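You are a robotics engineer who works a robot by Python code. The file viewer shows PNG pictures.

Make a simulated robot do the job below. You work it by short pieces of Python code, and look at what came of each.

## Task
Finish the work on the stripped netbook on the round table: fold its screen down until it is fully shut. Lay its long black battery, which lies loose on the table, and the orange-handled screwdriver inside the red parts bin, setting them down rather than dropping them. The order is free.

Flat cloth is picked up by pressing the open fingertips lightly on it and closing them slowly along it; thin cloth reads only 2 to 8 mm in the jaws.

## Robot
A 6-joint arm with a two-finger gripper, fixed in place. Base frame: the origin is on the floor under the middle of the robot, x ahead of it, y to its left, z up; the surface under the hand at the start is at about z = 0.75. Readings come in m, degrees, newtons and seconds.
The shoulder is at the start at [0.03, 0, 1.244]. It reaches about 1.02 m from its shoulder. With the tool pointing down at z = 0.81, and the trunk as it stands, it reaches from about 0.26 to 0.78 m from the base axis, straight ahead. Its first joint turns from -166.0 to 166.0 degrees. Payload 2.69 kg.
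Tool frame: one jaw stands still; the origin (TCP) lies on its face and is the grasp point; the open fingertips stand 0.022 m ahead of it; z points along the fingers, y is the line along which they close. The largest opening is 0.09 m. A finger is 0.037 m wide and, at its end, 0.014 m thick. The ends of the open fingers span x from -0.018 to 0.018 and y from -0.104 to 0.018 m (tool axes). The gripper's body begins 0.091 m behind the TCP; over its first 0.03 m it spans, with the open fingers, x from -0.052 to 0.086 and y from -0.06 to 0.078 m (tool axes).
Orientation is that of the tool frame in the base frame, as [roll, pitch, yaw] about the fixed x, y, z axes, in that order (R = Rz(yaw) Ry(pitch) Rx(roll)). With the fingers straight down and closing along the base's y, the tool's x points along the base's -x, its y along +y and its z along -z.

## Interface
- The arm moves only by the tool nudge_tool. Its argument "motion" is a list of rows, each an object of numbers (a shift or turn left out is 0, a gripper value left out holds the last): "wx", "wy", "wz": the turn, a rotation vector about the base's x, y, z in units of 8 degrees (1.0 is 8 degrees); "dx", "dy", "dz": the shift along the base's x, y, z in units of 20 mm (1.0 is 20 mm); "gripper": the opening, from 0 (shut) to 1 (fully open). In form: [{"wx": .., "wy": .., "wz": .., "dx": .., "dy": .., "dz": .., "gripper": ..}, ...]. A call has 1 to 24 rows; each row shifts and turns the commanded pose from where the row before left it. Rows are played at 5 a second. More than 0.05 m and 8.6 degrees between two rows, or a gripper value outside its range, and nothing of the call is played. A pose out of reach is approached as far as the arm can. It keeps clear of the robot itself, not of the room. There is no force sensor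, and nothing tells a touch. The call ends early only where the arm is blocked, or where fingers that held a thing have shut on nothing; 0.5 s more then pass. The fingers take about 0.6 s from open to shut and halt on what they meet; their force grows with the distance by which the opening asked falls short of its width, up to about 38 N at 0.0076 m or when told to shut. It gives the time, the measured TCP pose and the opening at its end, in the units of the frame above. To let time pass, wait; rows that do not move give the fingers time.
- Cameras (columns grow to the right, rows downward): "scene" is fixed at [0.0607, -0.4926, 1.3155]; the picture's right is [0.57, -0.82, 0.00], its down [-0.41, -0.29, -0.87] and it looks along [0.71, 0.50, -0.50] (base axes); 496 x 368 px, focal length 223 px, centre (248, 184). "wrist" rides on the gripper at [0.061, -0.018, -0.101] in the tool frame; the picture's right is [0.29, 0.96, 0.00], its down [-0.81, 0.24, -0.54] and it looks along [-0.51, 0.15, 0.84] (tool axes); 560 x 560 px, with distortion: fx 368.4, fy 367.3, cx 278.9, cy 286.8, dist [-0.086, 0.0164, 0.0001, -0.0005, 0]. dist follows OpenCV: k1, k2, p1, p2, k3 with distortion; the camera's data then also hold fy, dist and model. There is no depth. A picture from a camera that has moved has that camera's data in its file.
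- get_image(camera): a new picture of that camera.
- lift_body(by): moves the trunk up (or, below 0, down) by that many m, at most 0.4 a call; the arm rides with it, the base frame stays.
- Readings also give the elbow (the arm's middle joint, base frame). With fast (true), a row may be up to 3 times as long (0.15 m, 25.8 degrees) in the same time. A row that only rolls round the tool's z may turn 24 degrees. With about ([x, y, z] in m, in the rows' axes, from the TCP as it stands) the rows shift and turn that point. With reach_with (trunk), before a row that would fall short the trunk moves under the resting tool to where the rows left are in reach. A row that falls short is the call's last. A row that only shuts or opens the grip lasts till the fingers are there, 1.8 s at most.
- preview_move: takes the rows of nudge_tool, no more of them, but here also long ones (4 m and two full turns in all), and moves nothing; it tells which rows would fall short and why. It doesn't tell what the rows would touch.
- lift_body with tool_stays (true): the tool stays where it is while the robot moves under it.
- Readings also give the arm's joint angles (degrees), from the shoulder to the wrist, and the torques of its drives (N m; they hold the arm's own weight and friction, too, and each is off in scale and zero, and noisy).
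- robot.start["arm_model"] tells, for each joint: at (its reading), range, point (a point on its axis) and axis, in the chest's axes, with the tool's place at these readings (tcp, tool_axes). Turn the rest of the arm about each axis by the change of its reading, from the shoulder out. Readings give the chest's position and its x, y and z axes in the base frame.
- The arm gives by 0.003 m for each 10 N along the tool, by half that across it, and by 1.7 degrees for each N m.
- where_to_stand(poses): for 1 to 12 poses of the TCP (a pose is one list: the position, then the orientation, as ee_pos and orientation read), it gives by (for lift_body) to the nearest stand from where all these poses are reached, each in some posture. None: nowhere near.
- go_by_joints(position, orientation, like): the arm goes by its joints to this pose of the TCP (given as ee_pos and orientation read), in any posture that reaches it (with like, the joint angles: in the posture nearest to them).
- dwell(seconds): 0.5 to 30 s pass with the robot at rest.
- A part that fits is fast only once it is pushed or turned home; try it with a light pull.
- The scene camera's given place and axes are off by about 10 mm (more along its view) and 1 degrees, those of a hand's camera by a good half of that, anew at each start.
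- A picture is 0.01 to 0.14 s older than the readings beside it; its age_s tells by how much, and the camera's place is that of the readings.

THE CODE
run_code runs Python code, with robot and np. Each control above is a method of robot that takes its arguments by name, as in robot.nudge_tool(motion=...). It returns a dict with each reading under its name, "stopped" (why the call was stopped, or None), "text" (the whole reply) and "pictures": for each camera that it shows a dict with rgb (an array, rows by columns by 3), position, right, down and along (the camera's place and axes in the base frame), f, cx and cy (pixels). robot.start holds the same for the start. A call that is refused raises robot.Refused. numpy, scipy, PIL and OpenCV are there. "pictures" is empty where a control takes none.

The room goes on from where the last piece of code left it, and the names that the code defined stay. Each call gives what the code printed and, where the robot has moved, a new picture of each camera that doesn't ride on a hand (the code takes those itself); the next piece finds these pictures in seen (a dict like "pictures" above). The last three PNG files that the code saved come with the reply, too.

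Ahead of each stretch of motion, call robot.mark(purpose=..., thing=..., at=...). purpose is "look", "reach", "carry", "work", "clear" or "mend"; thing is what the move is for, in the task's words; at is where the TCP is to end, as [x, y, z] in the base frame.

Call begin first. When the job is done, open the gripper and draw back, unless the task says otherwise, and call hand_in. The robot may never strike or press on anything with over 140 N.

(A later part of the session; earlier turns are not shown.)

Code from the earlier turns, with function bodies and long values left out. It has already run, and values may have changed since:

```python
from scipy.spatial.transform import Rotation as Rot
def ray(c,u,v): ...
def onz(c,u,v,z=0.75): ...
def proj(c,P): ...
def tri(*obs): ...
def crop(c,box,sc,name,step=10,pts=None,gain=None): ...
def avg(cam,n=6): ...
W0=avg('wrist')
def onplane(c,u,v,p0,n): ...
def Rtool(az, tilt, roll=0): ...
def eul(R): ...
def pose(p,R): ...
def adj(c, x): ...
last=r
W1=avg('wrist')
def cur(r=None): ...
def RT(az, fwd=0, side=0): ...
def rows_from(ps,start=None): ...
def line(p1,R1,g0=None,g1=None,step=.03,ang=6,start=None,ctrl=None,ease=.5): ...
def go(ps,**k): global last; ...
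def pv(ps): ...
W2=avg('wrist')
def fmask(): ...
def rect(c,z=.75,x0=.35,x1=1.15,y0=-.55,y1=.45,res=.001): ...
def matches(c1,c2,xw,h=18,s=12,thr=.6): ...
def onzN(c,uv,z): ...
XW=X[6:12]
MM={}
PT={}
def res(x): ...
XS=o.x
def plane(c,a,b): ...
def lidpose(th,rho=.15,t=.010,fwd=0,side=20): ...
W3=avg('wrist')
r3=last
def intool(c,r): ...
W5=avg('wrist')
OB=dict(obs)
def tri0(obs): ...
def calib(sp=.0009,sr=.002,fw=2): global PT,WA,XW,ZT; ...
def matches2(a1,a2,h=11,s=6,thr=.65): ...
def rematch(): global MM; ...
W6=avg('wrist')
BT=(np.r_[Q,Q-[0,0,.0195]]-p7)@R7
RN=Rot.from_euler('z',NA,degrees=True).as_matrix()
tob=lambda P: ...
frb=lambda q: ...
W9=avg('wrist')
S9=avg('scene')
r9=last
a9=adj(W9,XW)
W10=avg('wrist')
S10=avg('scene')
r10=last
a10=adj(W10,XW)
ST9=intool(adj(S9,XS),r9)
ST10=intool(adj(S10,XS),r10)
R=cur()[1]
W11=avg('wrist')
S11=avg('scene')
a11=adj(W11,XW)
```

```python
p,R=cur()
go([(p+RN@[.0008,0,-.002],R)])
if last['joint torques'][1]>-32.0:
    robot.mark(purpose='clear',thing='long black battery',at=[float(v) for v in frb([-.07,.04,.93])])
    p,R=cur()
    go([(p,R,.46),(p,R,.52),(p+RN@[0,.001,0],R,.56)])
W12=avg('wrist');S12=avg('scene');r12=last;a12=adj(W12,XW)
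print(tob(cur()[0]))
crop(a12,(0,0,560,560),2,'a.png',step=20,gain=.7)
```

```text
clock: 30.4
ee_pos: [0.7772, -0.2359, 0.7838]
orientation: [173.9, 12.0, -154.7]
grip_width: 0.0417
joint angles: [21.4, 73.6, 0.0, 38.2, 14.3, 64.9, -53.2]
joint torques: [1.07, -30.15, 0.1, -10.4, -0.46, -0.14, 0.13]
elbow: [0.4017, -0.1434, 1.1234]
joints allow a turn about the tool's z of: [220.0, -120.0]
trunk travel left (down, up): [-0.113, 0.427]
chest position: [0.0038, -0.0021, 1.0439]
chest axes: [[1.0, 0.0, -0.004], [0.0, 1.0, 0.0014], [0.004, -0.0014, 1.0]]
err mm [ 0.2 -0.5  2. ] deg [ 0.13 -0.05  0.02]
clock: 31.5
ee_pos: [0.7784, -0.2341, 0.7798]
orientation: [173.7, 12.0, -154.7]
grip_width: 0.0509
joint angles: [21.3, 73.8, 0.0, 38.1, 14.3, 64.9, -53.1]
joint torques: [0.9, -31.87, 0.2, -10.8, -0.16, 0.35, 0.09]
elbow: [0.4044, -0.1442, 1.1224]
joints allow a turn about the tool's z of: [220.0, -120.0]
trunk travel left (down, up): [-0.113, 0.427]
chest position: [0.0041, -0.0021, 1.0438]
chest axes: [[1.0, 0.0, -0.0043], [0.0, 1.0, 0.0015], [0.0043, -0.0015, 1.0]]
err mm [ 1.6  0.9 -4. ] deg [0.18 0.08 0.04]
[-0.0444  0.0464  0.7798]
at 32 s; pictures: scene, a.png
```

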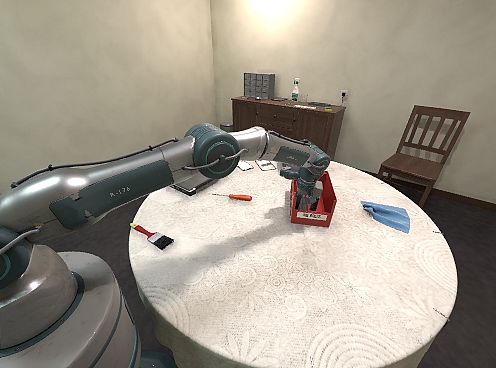

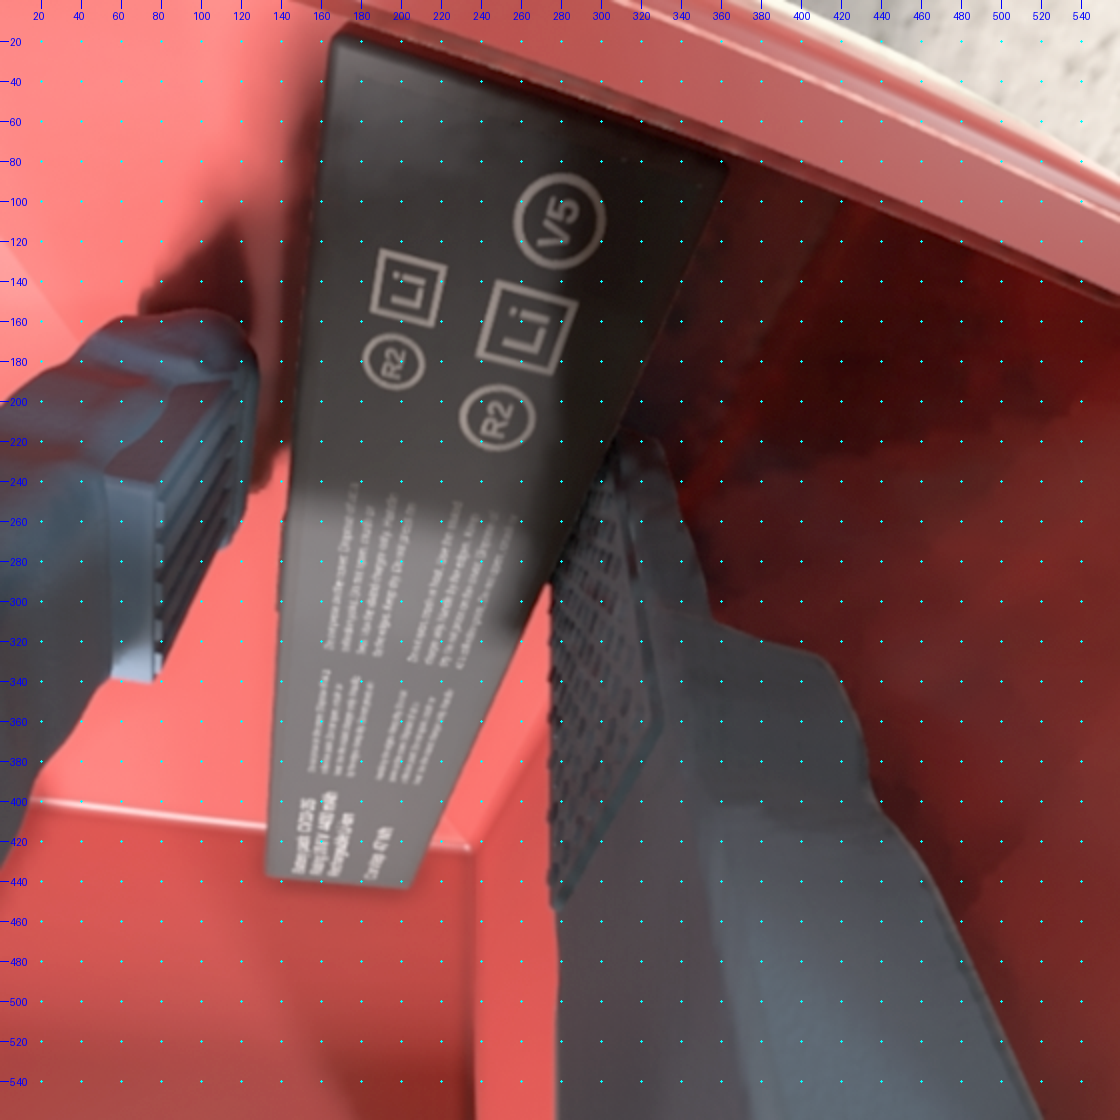

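```python
zs=ZT+.0135
Q=np.array([onz(WA[2],*a,zs) for a in [(20,66),(186,33.5),(318,9),(55,34),(62,84.5)]]);print(Q.round(4))
se=Q[2]-Q[0];print(np.linalg.norm(se));se/=np.linalg.norm(se);SA=np.degrees(np.arctan2(se[1],se[0]));sn=np.array([-se[1],se[0],0]);D0=Q[0]*[1,1,0];print(SA,((Q-D0)@np.c_[se,sn]).round(4))
RS=RT(SA,13,4);hov=D0+.04*se+.02*sn+[0,0,.83]
p,R=cur();up=frb([-.058,.042,.905])
n=6;ps=[(p+(up-p)*s,R,.56) for s in (.06,.18,.36,.57,.79,1)]
ps2=line(hov,RS,.56,.52,step=.025,ang=5.2,start=(up,R),ctrl=[up+[-.005,0,.05],hov+[0,-.02,.12]],ease=0)
ps+=ps2;print(len(ps))
for q in ps: print(tob(q[0]),tob(q[0]+q[1]@[0.018,-.07,.02]))
pv(ps)
```

```text
[[ 0.7378 -0.0394  0.7656]
 [ 0.6954  0.0551  0.7656]
 [ 0.6606  0.127   0.7656]
 [ 0.7148 -0.0182  0.7656]
 [ 0.7433 -0.0155  0.7656]]
0.18340381971259528
114.8921718303933 [[ 0.      0.    ]
 [ 0.1035 -0.0013]
 [ 0.1834 -0.    ]
 [ 0.0289  0.0119]
 [ 0.0194 -0.015 ]]
23
[-0.0452  0.0461  0.7873] [-0.058  -0.0211  0.7566]
[-0.0469  0.0456  0.8023] [-0.0597 -0.0216  0.7716]
[-0.0493  0.0448  0.8249] [-0.0621 -0.0224  0.7942]
[-0.0522  0.0439  0.8512] [-0.065  -0.0233  0.8205]
[-0.0551  0.0429  0.8787] [-0.0679 -0.0243  0.848 ]
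[-0.058  0.042  0.905] [-0.0708 -0.0252  0.8743]
[-0.0579  0.0505  0.9198] [-0.0645 -0.0176  0.8892]
[-0.056  0.066  0.928] [-0.0563 -0.0025  0.8974]
[-0.0535  0.0829  0.9323] [-0.0476  0.0146  0.9018]
[-0.0507  0.1002  0.9344] [-0.0386  0.0327  0.904 ]
[-0.0478  0.1176  0.9349] [-0.0295  0.0515  0.9045]
[-0.0448  0.135   0.9339] [-0.0205  0.0708  0.9037]
[-0.0417  0.1522  0.9317] [-0.0116  0.0904  0.9016]
[-0.0386  0.1693  0.9283] [-0.003   0.1104  0.8983]
[-0.0354  0.186   0.9236] [0.0054 0.1306 0.8938]
[-0.0323  0.2023  0.9175] [0.0135 0.1508 0.8879]
[-0.0291  0.218   0.9101] [0.0212 0.1708 0.8806]
[-0.0261  0.2328  0.901 ] [0.0284 0.1903 0.8717]
[-0.0231  0.2465  0.8902] [0.035  0.2091 0.8611]
[-0.0204  0.2585  0.8776] [0.0409 0.2264 0.8486]
[-0.018   0.2683  0.8631] [0.0461 0.2419 0.8344]
[-0.016   0.2754  0.8471] [0.0503 0.2549 0.8185]
[-0.0144  0.2795  0.83  ] [0.0535 0.2651 0.8016]
every row is in reach
at 32 s; pictures: scene
```

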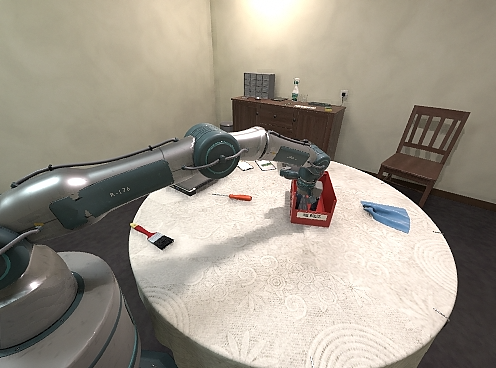

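```python
p,R=cur();up=frb([-.058,.043,.915])
ps=[(p+(up-p)*s,R,.56) for s in (.06,.18,.36,.58,.80,1)]
ps+=line(hov,RS,.56,.52,step=.025,ang=5.2,start=(up,R),ctrl=[up+[-.005,0,.045],hov+[0,-.02,.12]],ease=0)
robot.mark(purpose='reach',thing='orange-handled screwdriver',at=[float(v) for v in D0+.047*se+.014*sn+[0,0,.777]])
go(ps)
W13=avg('wrist');S13=avg('scene');r13=last;a13=adj(W13,XW)
crop(a13,(0,0,560,560),2,'a.png',step=20,gain=.9,pts=Q)
crop(S13,(205,125,355,235),8,'b.png',gain=0.7)
```

```text
clock: 37.3
ee_pos: [0.6999, -0.0128, 0.8285]
orientation: [175.8, 13.0, -65.8]
grip_width: 0.0477
joint angles: [4.4, 58.2, 0.0, 63.1, 10.2, 68.9, -123.6]
joint torques: [1.38, -28.76, -0.08, -9.79, -0.32, 0.74, 0.0]
elbow: [0.3952, -0.0278, 1.2242]
joints allow a turn about the tool's z of: [290.0, -50.0]
trunk travel left (down, up): [-0.113, 0.427]
chest position: [0.0054, -0.0005, 1.0423]
chest axes: [[1.0, 0.0, -0.0041], [0.0, 1.0, 0.0002], [0.0041, -0.0002, 1.0]]
err mm [-2.9 -1.3 -1.5] deg [-0.01  0.1   0.25]
at 37 s; pictures: scene, a.png, b.png
```

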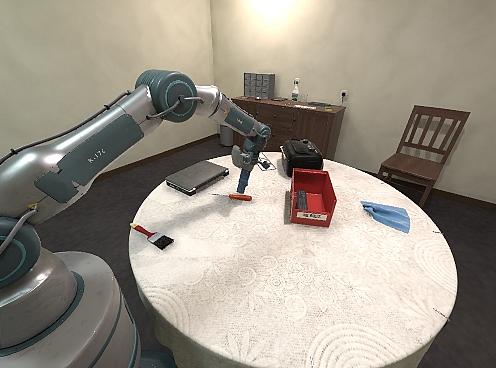

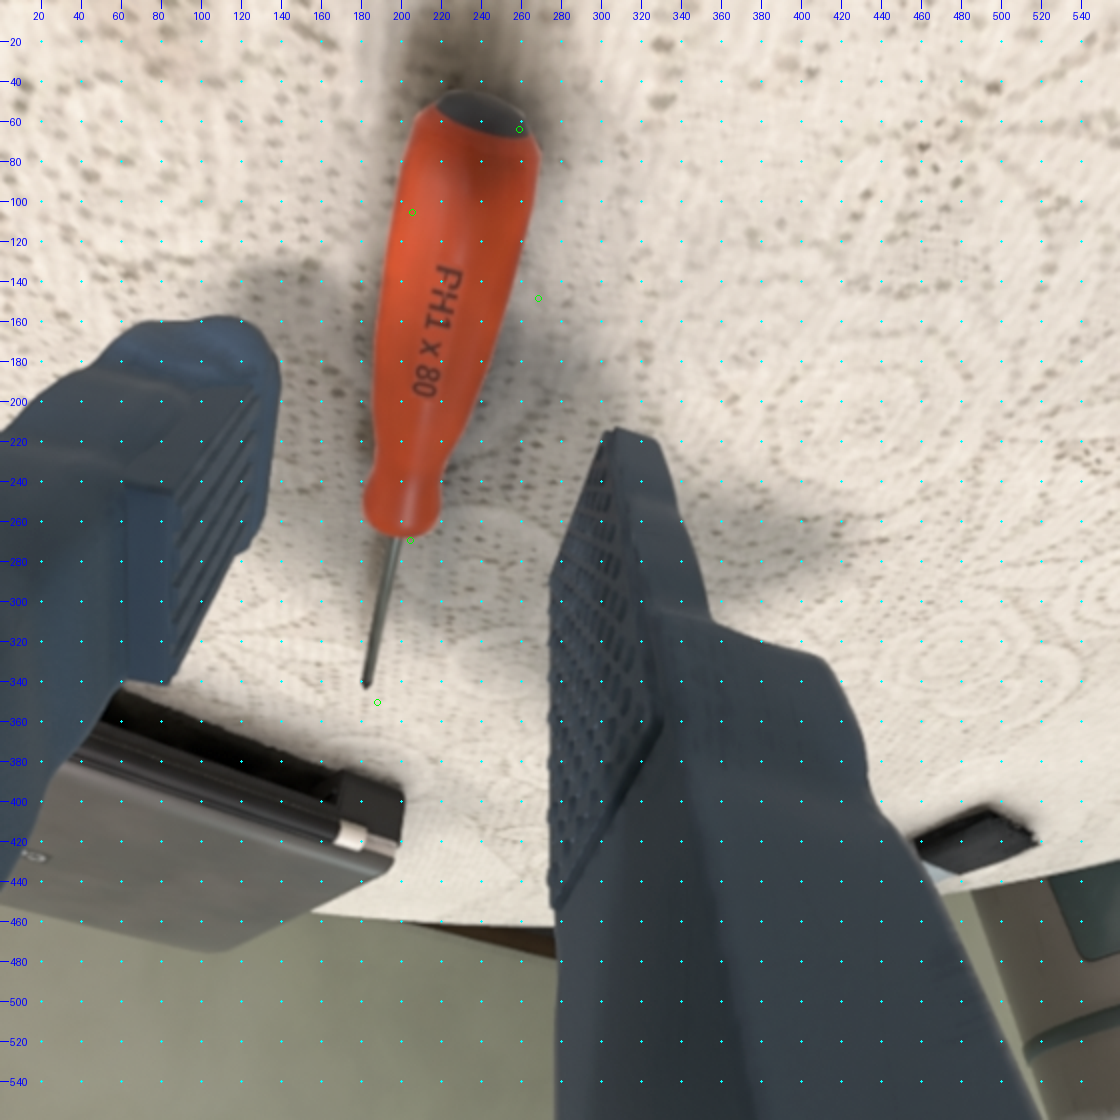

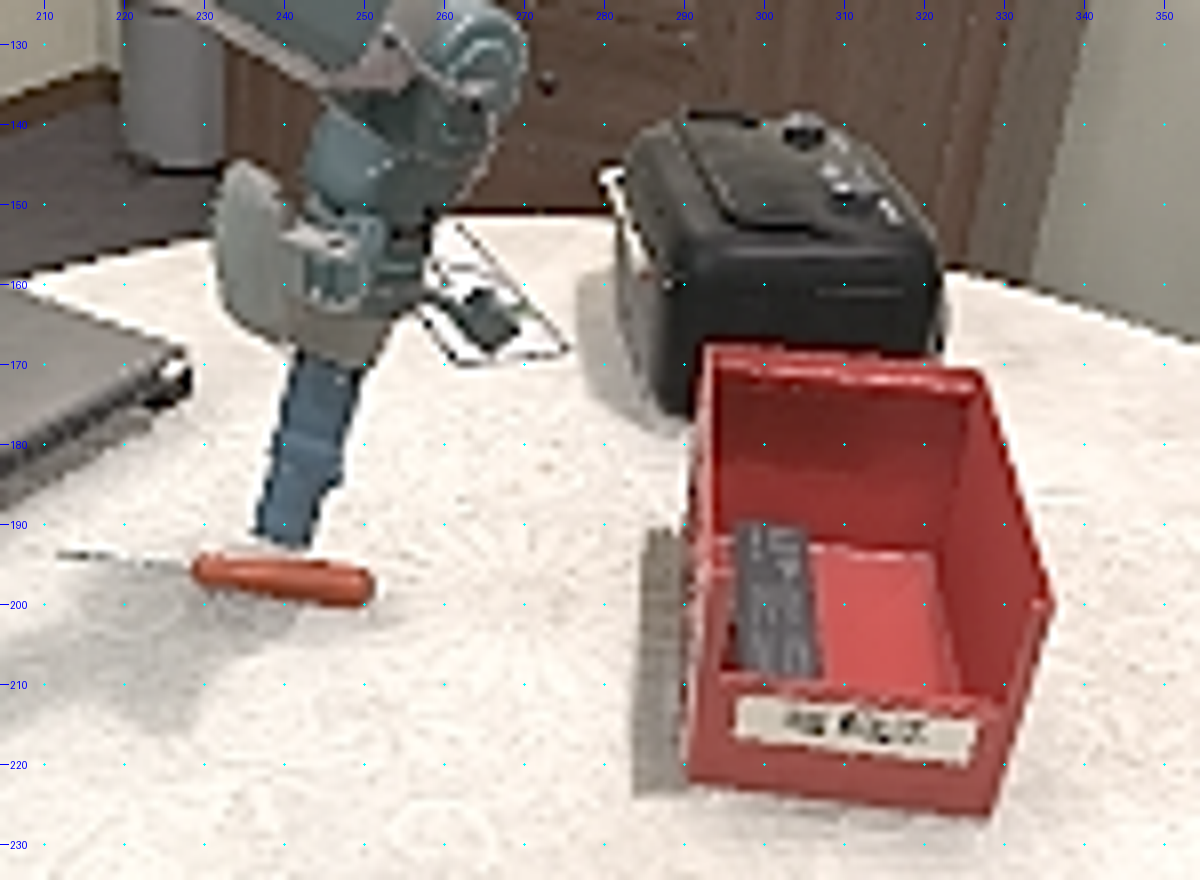

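```python
WS=[W0,W1,W2,W5,W6,W13];WA.append(a13)
OB['sd tip']=OB['sd tip'][:3]+[(5,182,344)]
for i in range(5): MM[i,5]=matches2(WA[i],WA[5],s=8)
calib()
c=WA[5]
print('tip',PT['sd tip'])
for zs in(.762,.765):
  for a,b in [((201,80),(268,92)),((191,128),(256,142)),((186,175),(241,186)),((187,222),(224,229)),((180,250),(219.5,256))]:
    o_,d1=ray(c,*a);_,d2=ray(c,*b);d=d1+d2;d/=np.linalg.norm(d);t=(zs-o_[2])/d[2];print(zs,((o_+t*d-D0)@np.c_[se,sn]).round(4),round(t*np.linalg.norm(d1-d2),4))
  print([((onz(c,*a,zs)-D0)@np.c_[se,sn]).round(4) for a in [(239.5,55),(182,344)]])
print('tcp',(cur()[0]-D0)@np.c_[se,sn])
ST13=intool(adj(S13,XS),r13)
print([onplane(ST13,*a,[0,y,0],[0,1,0]).round(3) for a in [(232,161),(237,167)] for y in (.04,.07)], onplane(ST13,243,193,[0,.005,0],[0,1,0]))
```

```text
{(0, 1): 102, (0, 2): 41, (0, 3): 8, (0, 4): 7, (1, 2): 30, (1, 3): 10, (1, 4): 9, (2, 3): 37, (2, 4): 21, (3, 4): 89, (0, 5): 72, (1, 5): 48, (2, 5): 5, (3, 5): 2}
[-0.004  -0.0029  0.0116 -0.0132  0.0151 -0.0073] 0.7494 1.0936171696868788 [ 0.1 -2.3 -0.5  0.5 -1.  -0.7  2.9 -1.6  1.9 -0.9 -0.1  0.3  0.3  0.2
  0.   0.4  0.2 -0.3 -0.3  0.   0.5  0.5  0.2 -0.2 -0.1  1.6 -0.6  0.4
 -0.1 -0.1  0.1 -0.2 -0.  -0.8 -0.1  0.  -0.1 -0.   0.2 -1.2  0.   0.5
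  0.8 -0.3 -0.7  0.6 -0.4] sd [0.0005 0.0008 0.0012 0.0011 0.002  0.0022 0.0015]
tip [0.66387804 0.12759964 0.76186414]
0.762 [ 0.0129 -0.0045] 0.024
0.762 [ 0.0321 -0.0045] 0.0256
0.762 [ 0.0534 -0.0045] 0.0237
0.762 [ 0.0786 -0.0039] 0.0176
0.762 [ 0.0969 -0.0038] 0.02
[array([ 0.0024, -0.0053]), array([ 0.1827, -0.0033])]
0.765 [ 0.0119 -0.0045] 0.0235
0.765 [ 0.0307 -0.0045] 0.025
0.765 [ 0.0515 -0.0045] 0.0232
0.765 [ 0.0762 -0.0039] 0.0172
0.765 [ 0.0941 -0.0038] 0.0196
[array([ 0.0017, -0.0052]), array([ 0.1781, -0.0033])]
tcp [0.0400593  0.02319245]
[array([-0.059,  0.04 , -0.119]), array([-0.054,  0.07 , -0.132]), array([-0.035,  0.04 , -0.102]), array([-0.031,  0.07 , -0.115])] [0.01207422 0.005      0.01801614]
at 37 s; pictures: none, as the robot has not moved
```

```python
SA2=SA+.5;RS=RT(SA2,13.5,8)
G=D0+.046*se+.0125*sn+[0,0,.7762]
robot.mark(purpose='reach',thing='orange-handled screwdriver',at=[float(v) for v in G])
go(line(G,RS,.52,.46,step=.009,ctrl=[G+[0,0,.035]+.002*sn],ease=.8))
W14=avg('wrist');S14=avg('scene');r14=last;a14=adj(W14,XW)
print('tcp',(cur()[0]-D0)@np.c_[se,sn])
crop(a14,(0,0,560,560),2,'a.png',step=20,gain=.9)
```

```text
clock: 39.3
ee_pos: [0.7076, -0.0016, 0.778]
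orientation: [172.1, 13.3, -66.5]
grip_width: 0.0416
joint angles: [3.1, 66.0, 0.0, 55.6, 8.6, 71.5, -121.1]
joint torques: [1.11, -30.06, 0.22, -9.89, -0.37, 0.77, 0.1]
elbow: [0.4159, -0.0196, 1.175]
joints allow a turn about the tool's z of: [290.0, -50.0]
trunk travel left (down, up): [-0.113, 0.427]
chest position: [0.0055, -0.0005, 1.0423]
chest axes: [[1.0, 0.0, -0.0042], [0.0, 1.0, 0.0002], [0.0042, -0.0002, 1.0]]
err mm [0.5 1.3 1.8] deg [ 0.07 -0.32 -0.05]
tcp [0.04697782 0.01149356]
at 39 s; pictures: scene, a.png
```

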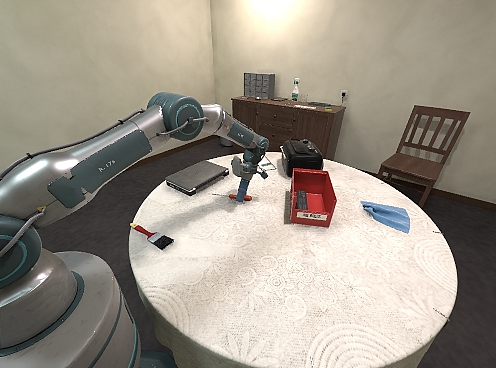

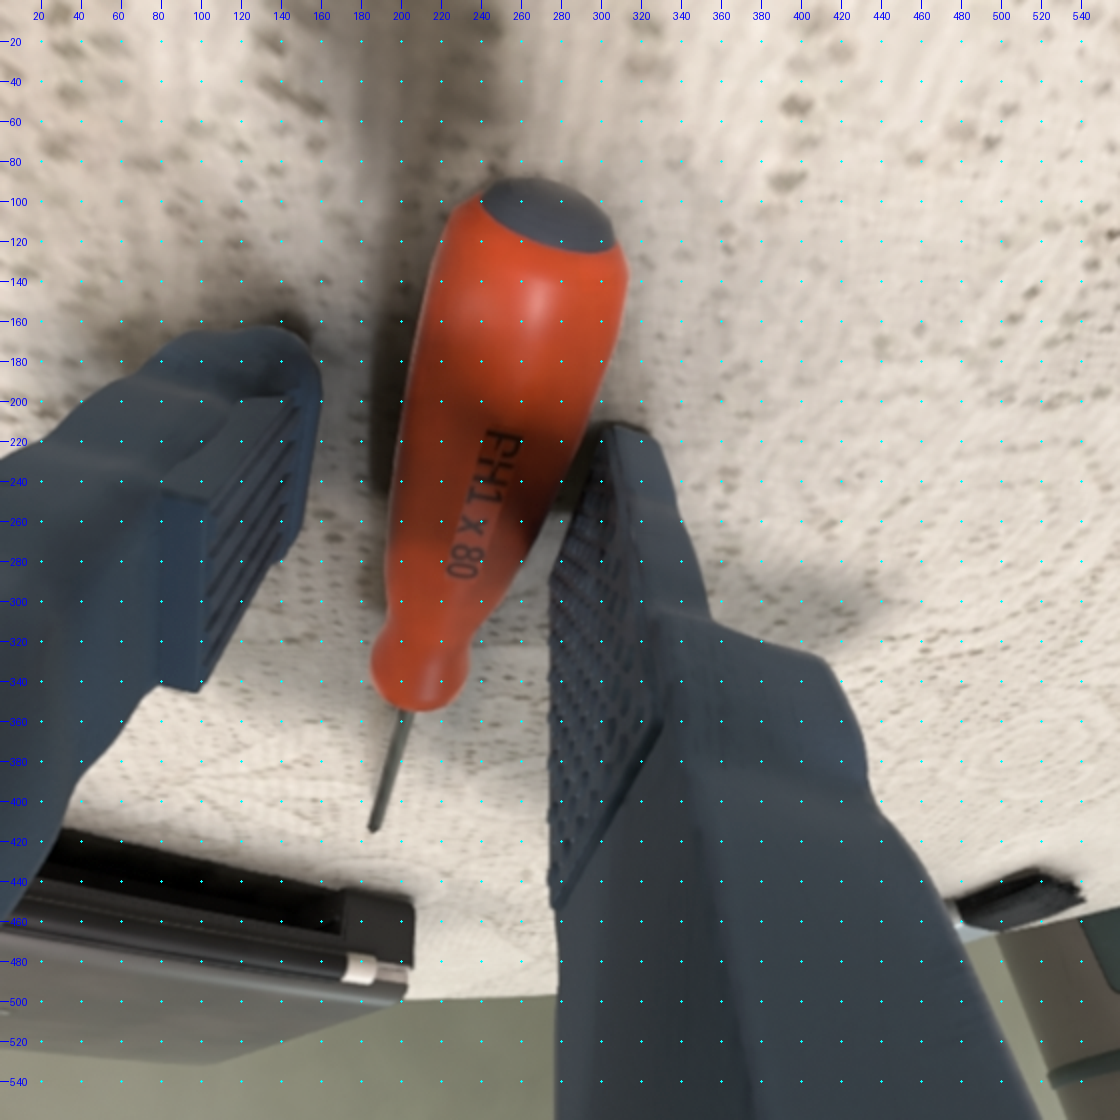

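```python
p,R=cur();d=-.002*sn+[0,0,-.0015]
go([(p+d*.6,R,.40),(p+d,R,.34),(p+d,R,.28),(p+d,R,.18)])
W15=avg('wrist');r15=last;a15=adj(W15,XW)
crop(a15,(0,0,560,560),2,'a.png',step=20,gain=.9)
if .021<last['grip_width']<.029:
    robot.mark(purpose='carry',thing='orange-handled screwdriver',at=[float(v) for v in frb([-.053,-.013,.782])])
    p,R=cur();go(line(p+[0,0,.025],R,step=.008,ease=.7))
    W16=avg('wrist');r16=last;a16=adj(W16,XW)
    crop(a16,(0,0,560,560),2,'b.png',step=20,gain=.9)
```

```text
clock: 40.9
ee_pos: [0.709, -0.0028, 0.7743]
orientation: [171.8, 13.4, -66.8]
grip_width: 0.0232
joint angles: [3.0, 66.7, 0.0, 54.4, 8.6, 72.2, -120.9]
joint torques: [0.28, -30.37, 0.34, -10.24, -0.24, 0.73, 0.14]
elbow: [0.4178, -0.0214, 1.1681]
joints allow a turn about the tool's z of: [290.0, -50.0]
trunk travel left (down, up): [-0.113, 0.427]
chest position: [0.0057, -0.0005, 1.0423]
chest axes: [[1.0, 0.0, -0.0044], [0.0, 1.0, 0.0002], [0.0044, -0.0002, 1.0]]
err mm [-0.4 -2.  -2.2] deg [-0.02  0.31 -0.23]
clock: 42.2
ee_pos: [0.7101, -0.0015, 0.801]
orientation: [171.8, 13.4, -66.8]
grip_width: 0.0232
joint angles: [3.0, 64.7, 0.0, 54.5, 8.5, 74.1, -120.6]
joint torques: [0.76, -29.9, -0.37, -10.02, -0.28, 0.81, 0.0]
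elbow: [0.4135, -0.019, 1.1806]
joints allow a turn about the tool's z of: [290.0, -50.0]
trunk travel left (down, up): [-0.113, 0.427]
chest position: [0.0057, -0.0004, 1.0423]
chest axes: [[1.0, 0.0, -0.0044], [0.0, 1.0, 0.0001], [0.0044, -0.0001, 1.0]]
err mm [1.1 1.3 1.7] deg [0. 0. 0.]
at 42 s; pictures: scene, a.png, b.png
```

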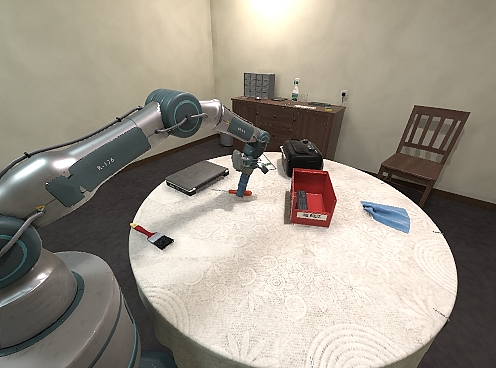

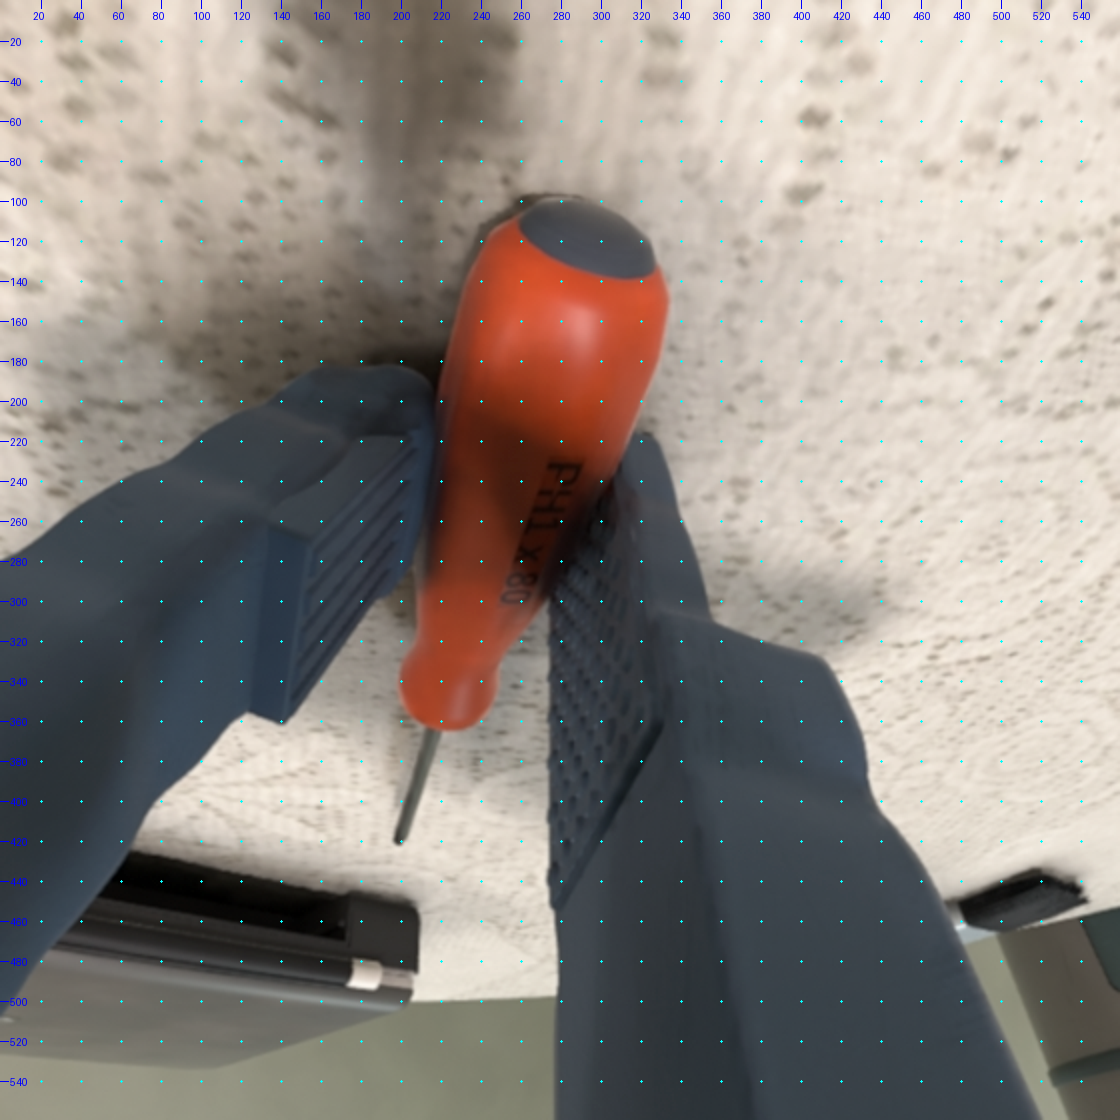

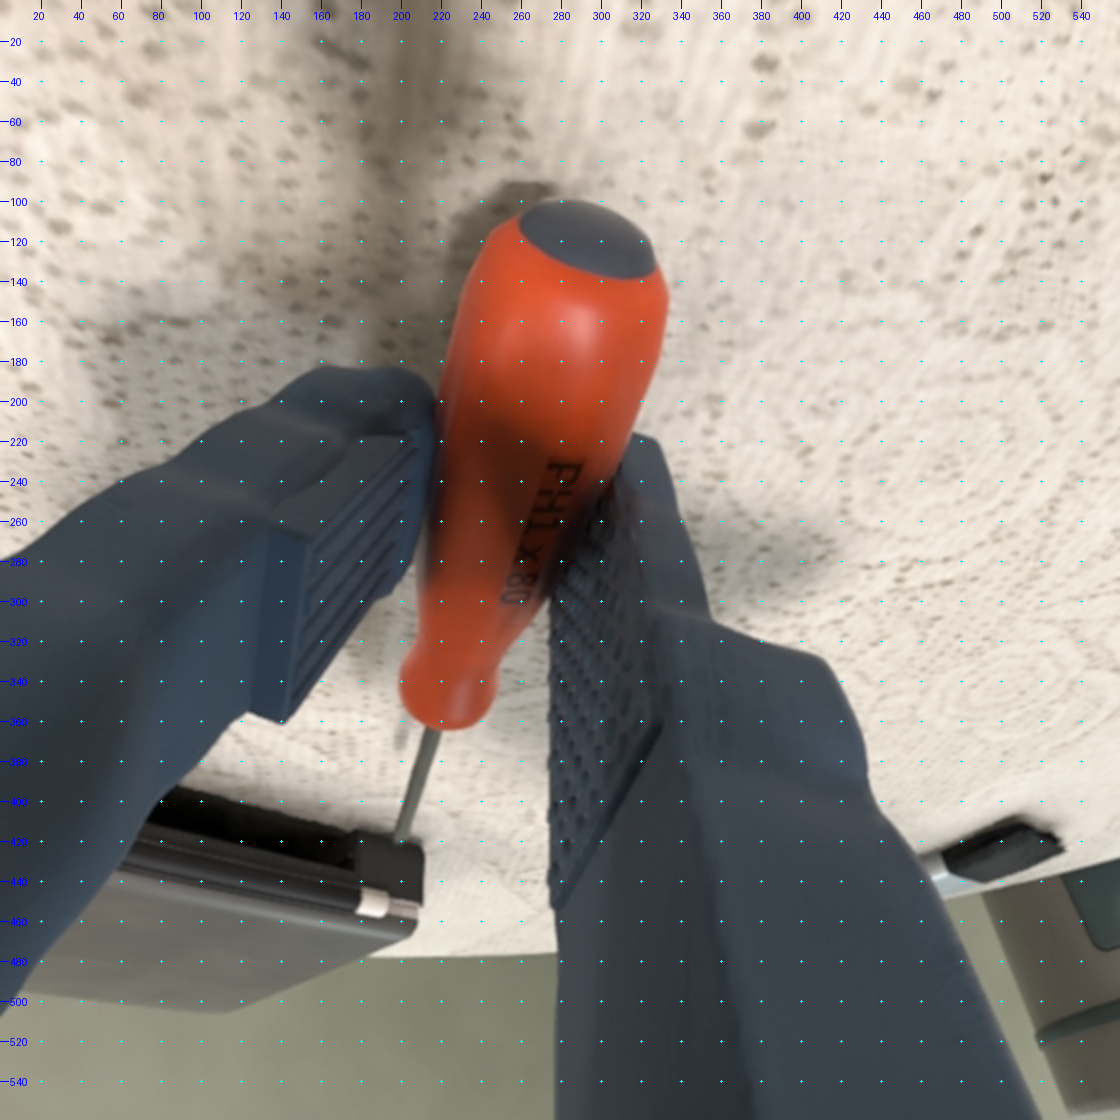

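```python
CT=intool(adj(W3,XW),r3)
for a in [(215,200),(195,182),(160,183),(120,205),(75,233),(0,279)]: print(a,onplane(CT,*a,[.016,0,0],[1,0,0]).round(4))
p15,R15=cur(r15)
Q=np.array([onz(a15,293,116,.762),onz(a15,199,421,.7615)]);e=Q[1]-Q[0];SA15=np.degrees(np.arctan2(e[1],e[0]));print(Q,np.linalg.norm(e),SA15)
DT=(Q-p15)@R15
# bin and battery as seen with the latest calibration
a10=adj(W10,XW);a12=adj(W12,XW);a9=adj(W9,XW)
print('bat',[tob(onz(a12,*a,.773)) for a in [(165,18),(132,438),(204,444)]])
print('rim',[tob(PT[k]) for k in PT if k.startswith('bin top')],tob(onz(WA[0],75,271,.873)),'floorR',tob(onz(a10,50,30,.754)),tob(onz(a10,28,30,.757)),tob(onz(a9,88,20,.757)))
RP2=RN@Rot.from_euler('x',-13,degrees=True).as_matrix()@Rot.from_euler('z',-SA15,degrees=True).as_matrix()@R15
T=frb([-.053,-.0125,.7805])
for k,v in [('end',DT[0]),('tip',DT[1]),('ftip',[.018,.012,.022]),('fthick',[.018,.022,-.033]),('mtip',[.018,-.05,.008]),('body',[.028,-.06,-.091]),('body2',[-.025,-.06,-.091]),('cam',[.086,-.035,-.1]),('prot',[-.031,.07,-.115]),('prot2',[-.035,.04,-.102]),('teal',[.03,.094,-.155])]: print(k,tob(T+RP2@np.array(v)))
hov=frb([-.068,-.010,.915])
ps=line(hov,RP2,step=.022,ang=4.8,ctrl=[[.71,-.02,.94],[.75,-.2,.96]],ease=.7)
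for q in ps+[(T,RP2)]: print(tob(q[0]),tob(q[0]+q[1]@DT[0]),(q[0]+q[1]@DT[1]).round(3),np.linalg.norm(q[0]-.238*q[1][:,2]-[.031,0,1.044]).round(3))
pv(ps+[(frb([-.055,-.0125,.85]),RP2),(T,RP2)])
```

```text
(215, 200) [ 0.016  -0.0275  0.0085]
(195, 182) [ 0.016  -0.035   0.0181]
(160, 183) [ 0.016  -0.0433  0.0095]
(120, 205) [ 0.016  -0.0472 -0.0104]
(75, 233) [ 0.016  -0.0499 -0.0273]
(0, 279) [ 0.016  -0.0531 -0.0454]
[[ 0.739732   -0.03646748  0.762     ]
 [ 0.659271    0.12496832  0.7615    ]] 0.18037666742085381 116.49206358763226
bat [array([-0.1007,  0.0041,  0.773 ]), array([0.0999, 0.0043, 0.773 ]), array([0.0996, 0.0446, 0.773 ])]
rim [array([0.117 , 0.0729, 0.8743]), array([ 0.116 , -0.0748,  0.8736]), array([-0.1134,  0.0737,  0.872 ])] [-0.1146 -0.0739  0.873 ] floorR [-0.0689 -0.0572  0.754 ] [-0.0675 -0.0646  0.757 ] [-0.0775 -0.0702  0.757 ]
end [-0.0968 -0.0274  0.7713]
tip [ 0.0835 -0.0275  0.7708]
ftip [-0.065  -0.0025  0.7539]
fthick [-0.0778  0.0124  0.8062]
mtip [-0.0698 -0.063   0.7728]
body [-0.1032 -0.0639  0.8671]
body2 [-0.0517 -0.0641  0.8797]
cam [-0.1611 -0.0381  0.8598]
prot [-0.0485  0.0676  0.893 ]
prot2 [-0.0422  0.0365  0.884 ]
teal [-0.1167  0.0952  0.915 ]
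[-0.004   0.2842  0.8089] [0.0074 0.24   0.7968] [0.665 0.127 0.796] 0.731
[-0.0049  0.2818  0.8204] [0.0043 0.237  0.8086] [0.672 0.126 0.806] 0.727
[-0.0064  0.2774  0.8349] [-0.      0.232   0.8235] [0.681 0.124 0.82 ] 0.724
[-0.0087  0.2701  0.8514] [-0.0057  0.2242  0.8404] [0.693 0.118 0.836] 0.721
[-0.0117  0.2592  0.8687] [-0.0127  0.2132  0.8582] [0.707 0.108 0.852] 0.718
[-0.0157  0.2444  0.8855] [-0.0209  0.1986  0.8755] [0.723 0.093 0.868] 0.717
[-0.0204  0.226   0.9006] [-0.0302  0.1808  0.891 ] [0.741 0.073 0.883] 0.716
[-0.0256  0.2046  0.9133] [-0.0401  0.1606  0.9041] [0.761 0.048 0.895] 0.718
[-0.0311  0.181   0.9231] [-0.0503  0.1388  0.9143] [0.781 0.02  0.905] 0.72
[-0.0368  0.1562  0.9302] [-0.0604  0.1163  0.9215] [ 0.801 -0.011  0.913] 0.723
[-0.0423  0.1311  0.9345] [-0.0701  0.0938  0.926 ] [ 0.82  -0.044  0.917] 0.727
[-0.0475  0.1062  0.9364] [-0.079   0.0721  0.928 ] [ 0.838 -0.078  0.92 ] 0.732
[-0.0523  0.0824  0.9361] [-0.0871  0.0516  0.9277] [ 0.855 -0.111  0.921] 0.737
[-0.0565  0.0601  0.9341] [-0.094   0.0327  0.9257] [ 0.87  -0.143  0.92 ] 0.741
[-0.0602  0.04    0.9308] [-0.0998  0.0159  0.9222] [ 0.882 -0.172  0.918] 0.746
[-0.0631  0.0226  0.9267] [-0.1045  0.0015  0.9179] [ 0.893 -0.199  0.915] 0.751
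[-0.0654  0.0082  0.9222] [-0.1079 -0.0102  0.9133] [ 0.901 -0.22   0.911] 0.755
[-0.067  -0.0028  0.9181] [-0.1104 -0.0191  0.909 ] [ 0.907 -0.237  0.908] 0.758
[-0.068 -0.01   0.915] [-0.1118 -0.0249  0.9058] [ 0.911 -0.249  0.905] 0.76
[-0.053  -0.0125  0.7805] [-0.0968 -0.0274  0.7713] [ 0.926 -0.244  0.771] 0.766
every row is in reach
at 42 s; pictures: scene
```

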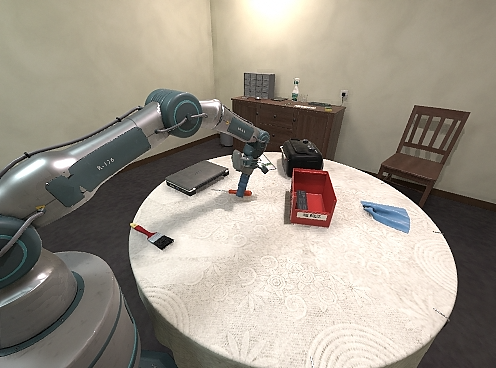

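```python
RP2=RN@Rot.from_euler('z',-1,degrees=True).as_matrix()@Rot.from_euler('x',-10.5,degrees=True).as_matrix()@Rot.from_euler('z',-SA15,degrees=True).as_matrix()@R15
hov=frb([-.06,-.009,.905])
ps=line(hov,RP2,step=.022,ang=4.8,ctrl=[[.71,-.02,.94],[.765,-.235,.97]],ease=.7)
for q in ps[9:]: print(tob(q[0]))
robot.mark(purpose='carry',thing='orange-handled screwdriver',at=[float(v) for v in frb([-.052,-.011,.78])])
go(ps)
W17=avg('wrist');S17=avg('scene');r17=last;a17=adj(W17,XW);print(tob(cur()[0]))
binpts=np.array([frb([a,b,.873]) for a in(-.114,-.08,-.04,0,.04,.116) for b in(-.0715,.0715)]+[frb([a,.004,.773]) for a in(-.1,-.05,0,.1)])
crop(a17,(0,0,560,560),2,'a.png',step=20,gain=.7,pts=binpts)
crop(S17,(265,125,355,235),10,'b.png',gain=0.7)
```

```text
[-0.0315  0.1655  0.9264]
[-0.0362  0.1417  0.9325]
[-0.0408  0.1178  0.9363]
[-0.0451  0.0944  0.9378]
[-0.049   0.072   0.9371]
[-0.0524  0.0513  0.9342]
[-0.0553  0.0329  0.9296]
[-0.0574  0.0174  0.9236]
[-0.0588  0.0051  0.9168]
[-0.0596 -0.0036  0.9102]
[-0.06  -0.009  0.905]
clock: 47.3
ee_pos: [0.7893, -0.2906, 0.9042]
orientation: [-177.4, 13.4, -155.5]
grip_width: 0.0232
joint angles: [23.4, 66.3, 0.0, 34.5, 8.8, 68.2, -50.1]
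joint torques: [1.54, -32.61, 0.03, -12.07, -0.18, 0.06, 0.07]
elbow: [0.3857, -0.1521, 1.1699]
joints allow a turn about the tool's z of: [220.0, -120.0]
trunk travel left (down, up): [-0.113, 0.427]
chest position: [0.0042, -0.0017, 1.0441]
chest axes: [[1.0, 0.0, -0.0043], [0.0, 1.0, 0.0016], [0.0043, -0.0016, 1.0]]
err mm [ 0.5  0.1 -0.8] deg [-0.16  0.34  0.17]
[-0.0595 -0.0092  0.9042]
at 47 s; pictures: scene, a.png, b.png
```

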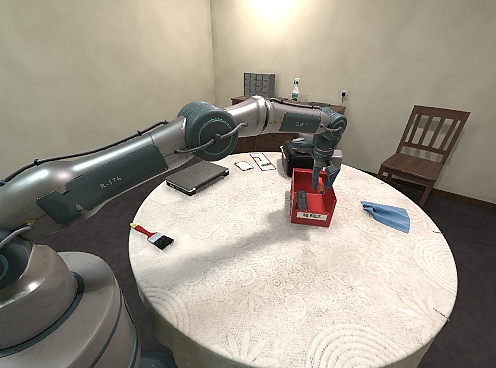

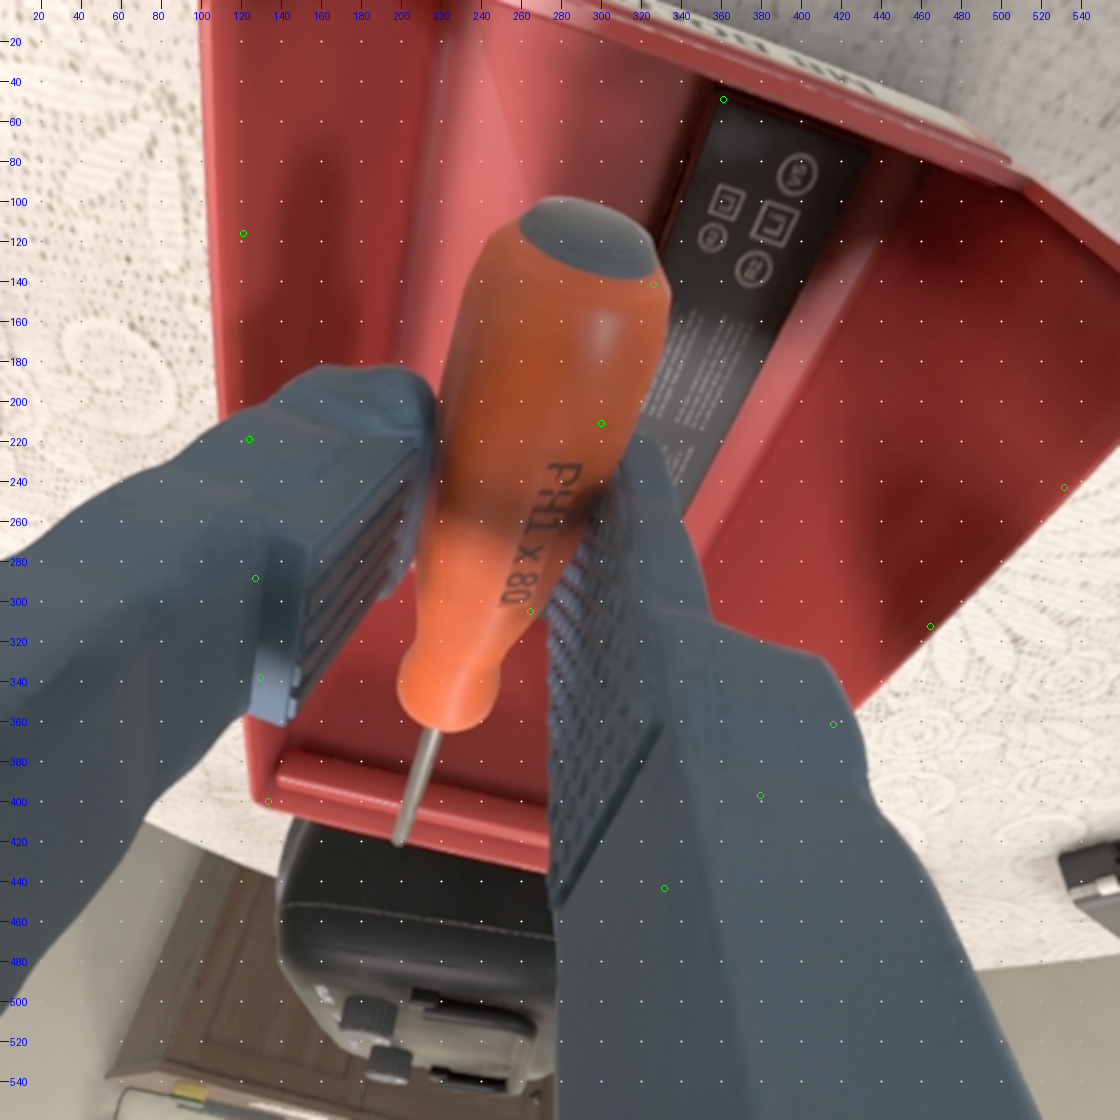

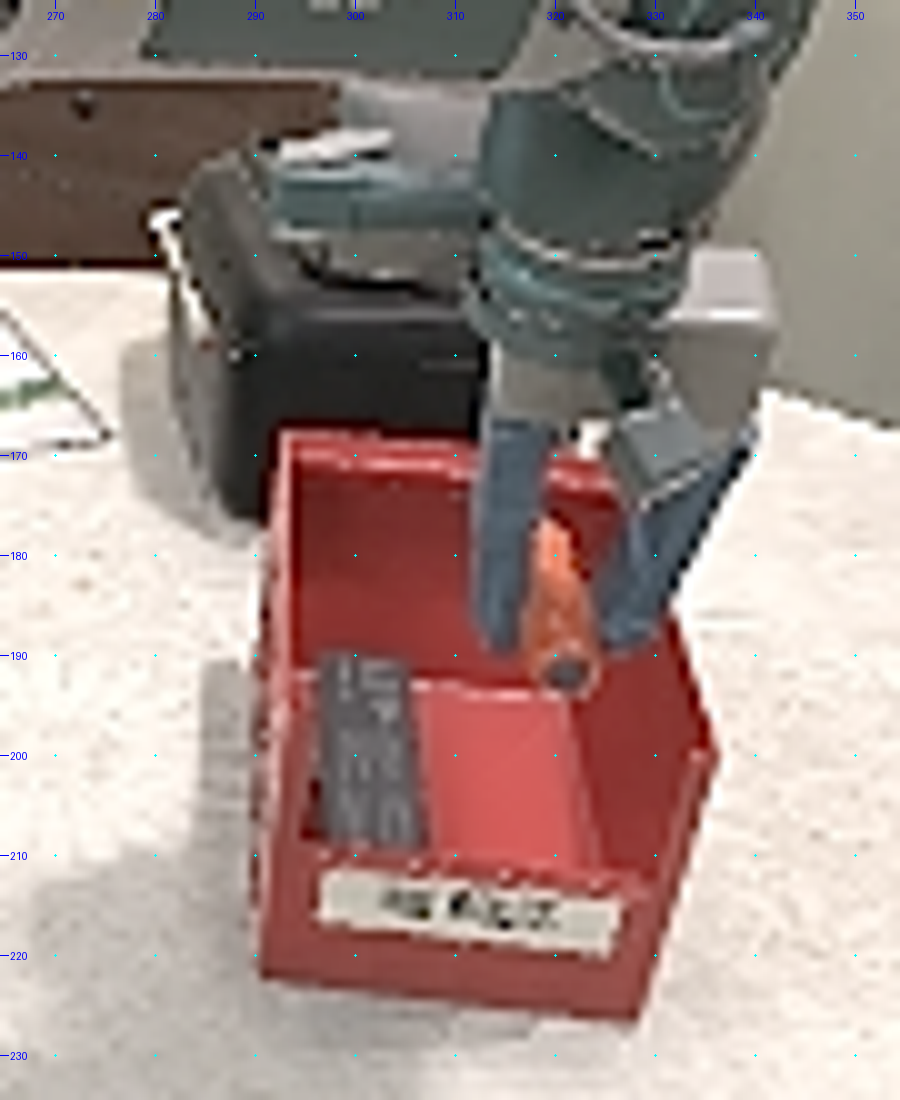

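```python
print([tob(onz(a17,*a,.873)) for a in [(106,20),(112,200),(545,230)]],tob(onz(a17,357,48,.773)),tob(onz(a17,329,110,.757)))
R=cur()[1]
go(line(frb([-.051,-.0135,.7795]),R,step=.011,ctrl=[frb([-.051,-.0135,.86])],ease=.95))
W18=avg('wrist');S18=avg('scene');r18=last;a18=adj(W18,XW);print(tob(cur()[0]),tob(cur()[0]+DT@cur()[1].T))
crop(a18,(0,0,560,560),2,'a.png',step=20,gain=.7)
crop(S18,(265,135,355,235),10,'b.png',gain=0.7)
```

```text
[array([-0.1053, -0.0753,  0.873 ]), array([-0.0475, -0.0758,  0.873 ]), array([-0.0863,  0.0716,  0.873 ])] [-0.1     0.0019  0.773 ] [-0.0622  0.0011  0.757 ]
clock: 50.2
ee_pos: [0.7981, -0.2897, 0.7799]
orientation: [-177.5, 13.3, -155.5]
grip_width: 0.0232
joint angles: [23.0, 76.7, 0.0, 32.2, 9.3, 60.2, -51.2]
joint torques: [0.42, -32.68, 0.04, -11.66, -0.26, 0.0, 0.03]
elbow: [0.4045, -0.1563, 1.0987]
joints allow a turn about the tool's z of: [220.0, -120.0]
trunk travel left (down, up): [-0.113, 0.427]
chest position: [0.0043, -0.0018, 1.0441]
chest axes: [[1.0, 0.0, -0.0044], [0.0, 1.0, 0.0017], [0.0044, -0.0017, 1.0]]
err mm [-0.7  1.1  0.4] deg [0.05 0.13 0.02]
[-0.0512 -0.0122  0.7799] [[-0.0953 -0.0261  0.7704]
 [ 0.085  -0.0288  0.7684]]
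at 50 s; pictures: scene, a.png, b.png
```

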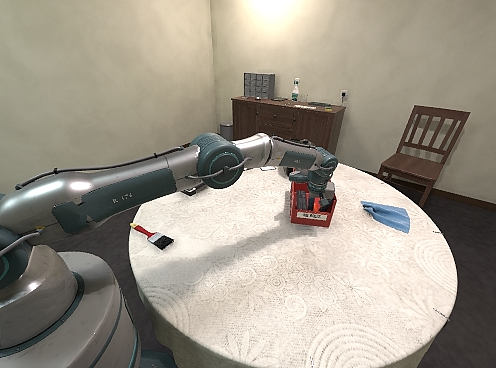

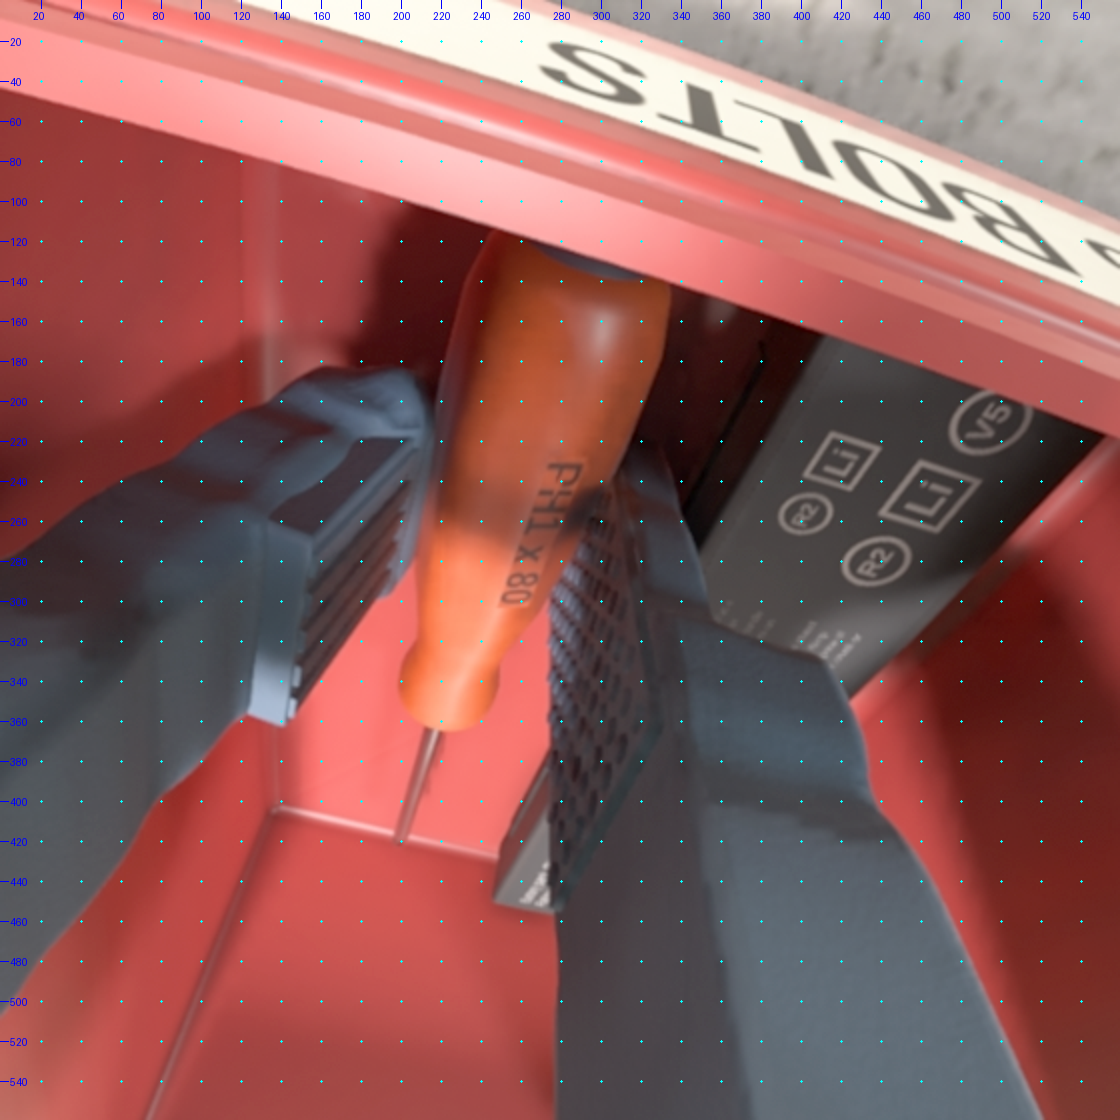

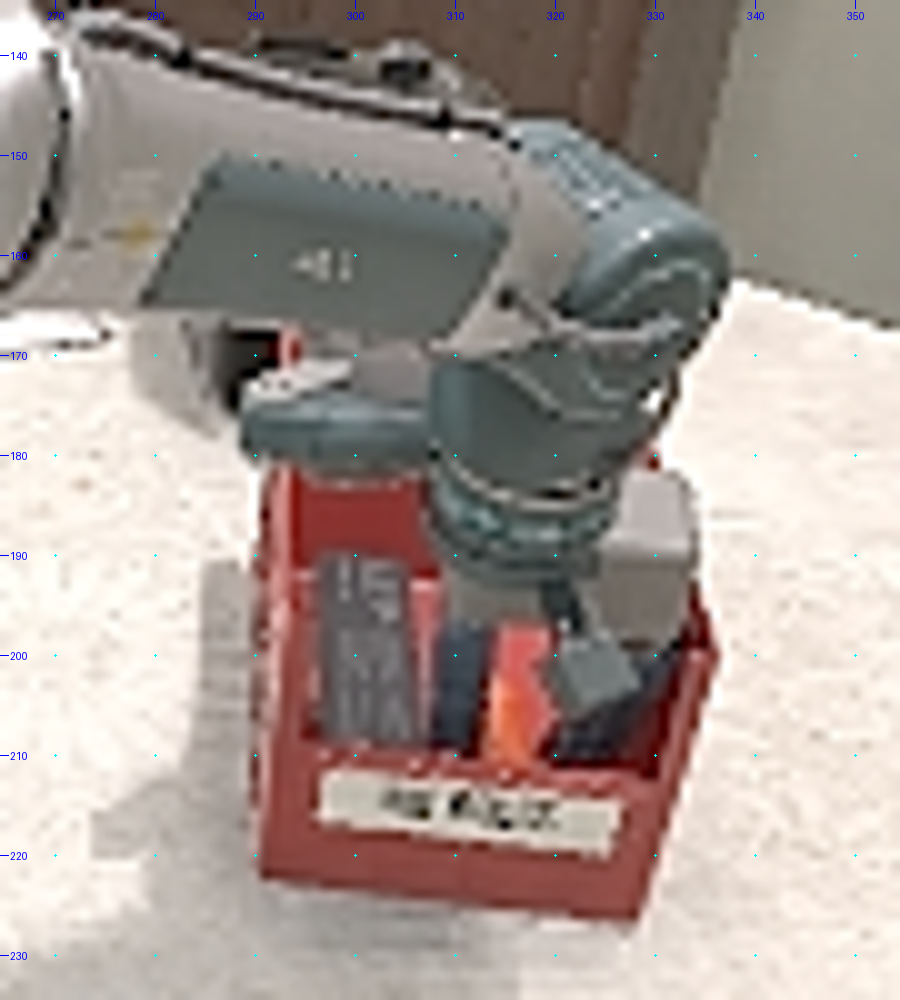

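```python
p,R=cur()
go([(p+[0,0,-.002],R),(p+[0,0,-.0035],R)])
W19=avg('wrist');a19=adj(W19,XW);print(tob(cur()[0]),tob(cur()[0]+DT@cur()[1].T))
crop(a19,(0,0,560,560),2,'a.png',step=20,gain=.7)
```

```text
clock: 50.7
ee_pos: [0.7985, -0.2907, 0.7785]
orientation: [-177.5, 13.4, -155.5]
grip_width: 0.0232
joint angles: [23.1, 76.9, 0.0, 31.9, 9.3, 60.3, -51.2]
joint torques: [0.93, -30.04, -0.27, -10.45, -0.5, 0.04, 0.14]
elbow: [0.4015, -0.1584, 1.0979]
joints allow a turn about the tool's z of: [220.0, -120.0]
trunk travel left (down, up): [-0.113, 0.427]
chest position: [0.004, -0.0016, 1.0441]
chest axes: [[1.0, 0.0, -0.0041], [0.0, 1.0, 0.0015], [0.0041, -0.0015, 1.0]]
err mm [ 0.4 -1.   2.1] deg [ 0.04 -0.09 -0.  ]
[-0.0513 -0.0133  0.7785] [[-0.0954 -0.0272  0.7689]
 [ 0.085  -0.0298  0.7673]]
at 51 s; pictures: scene, a.png
```

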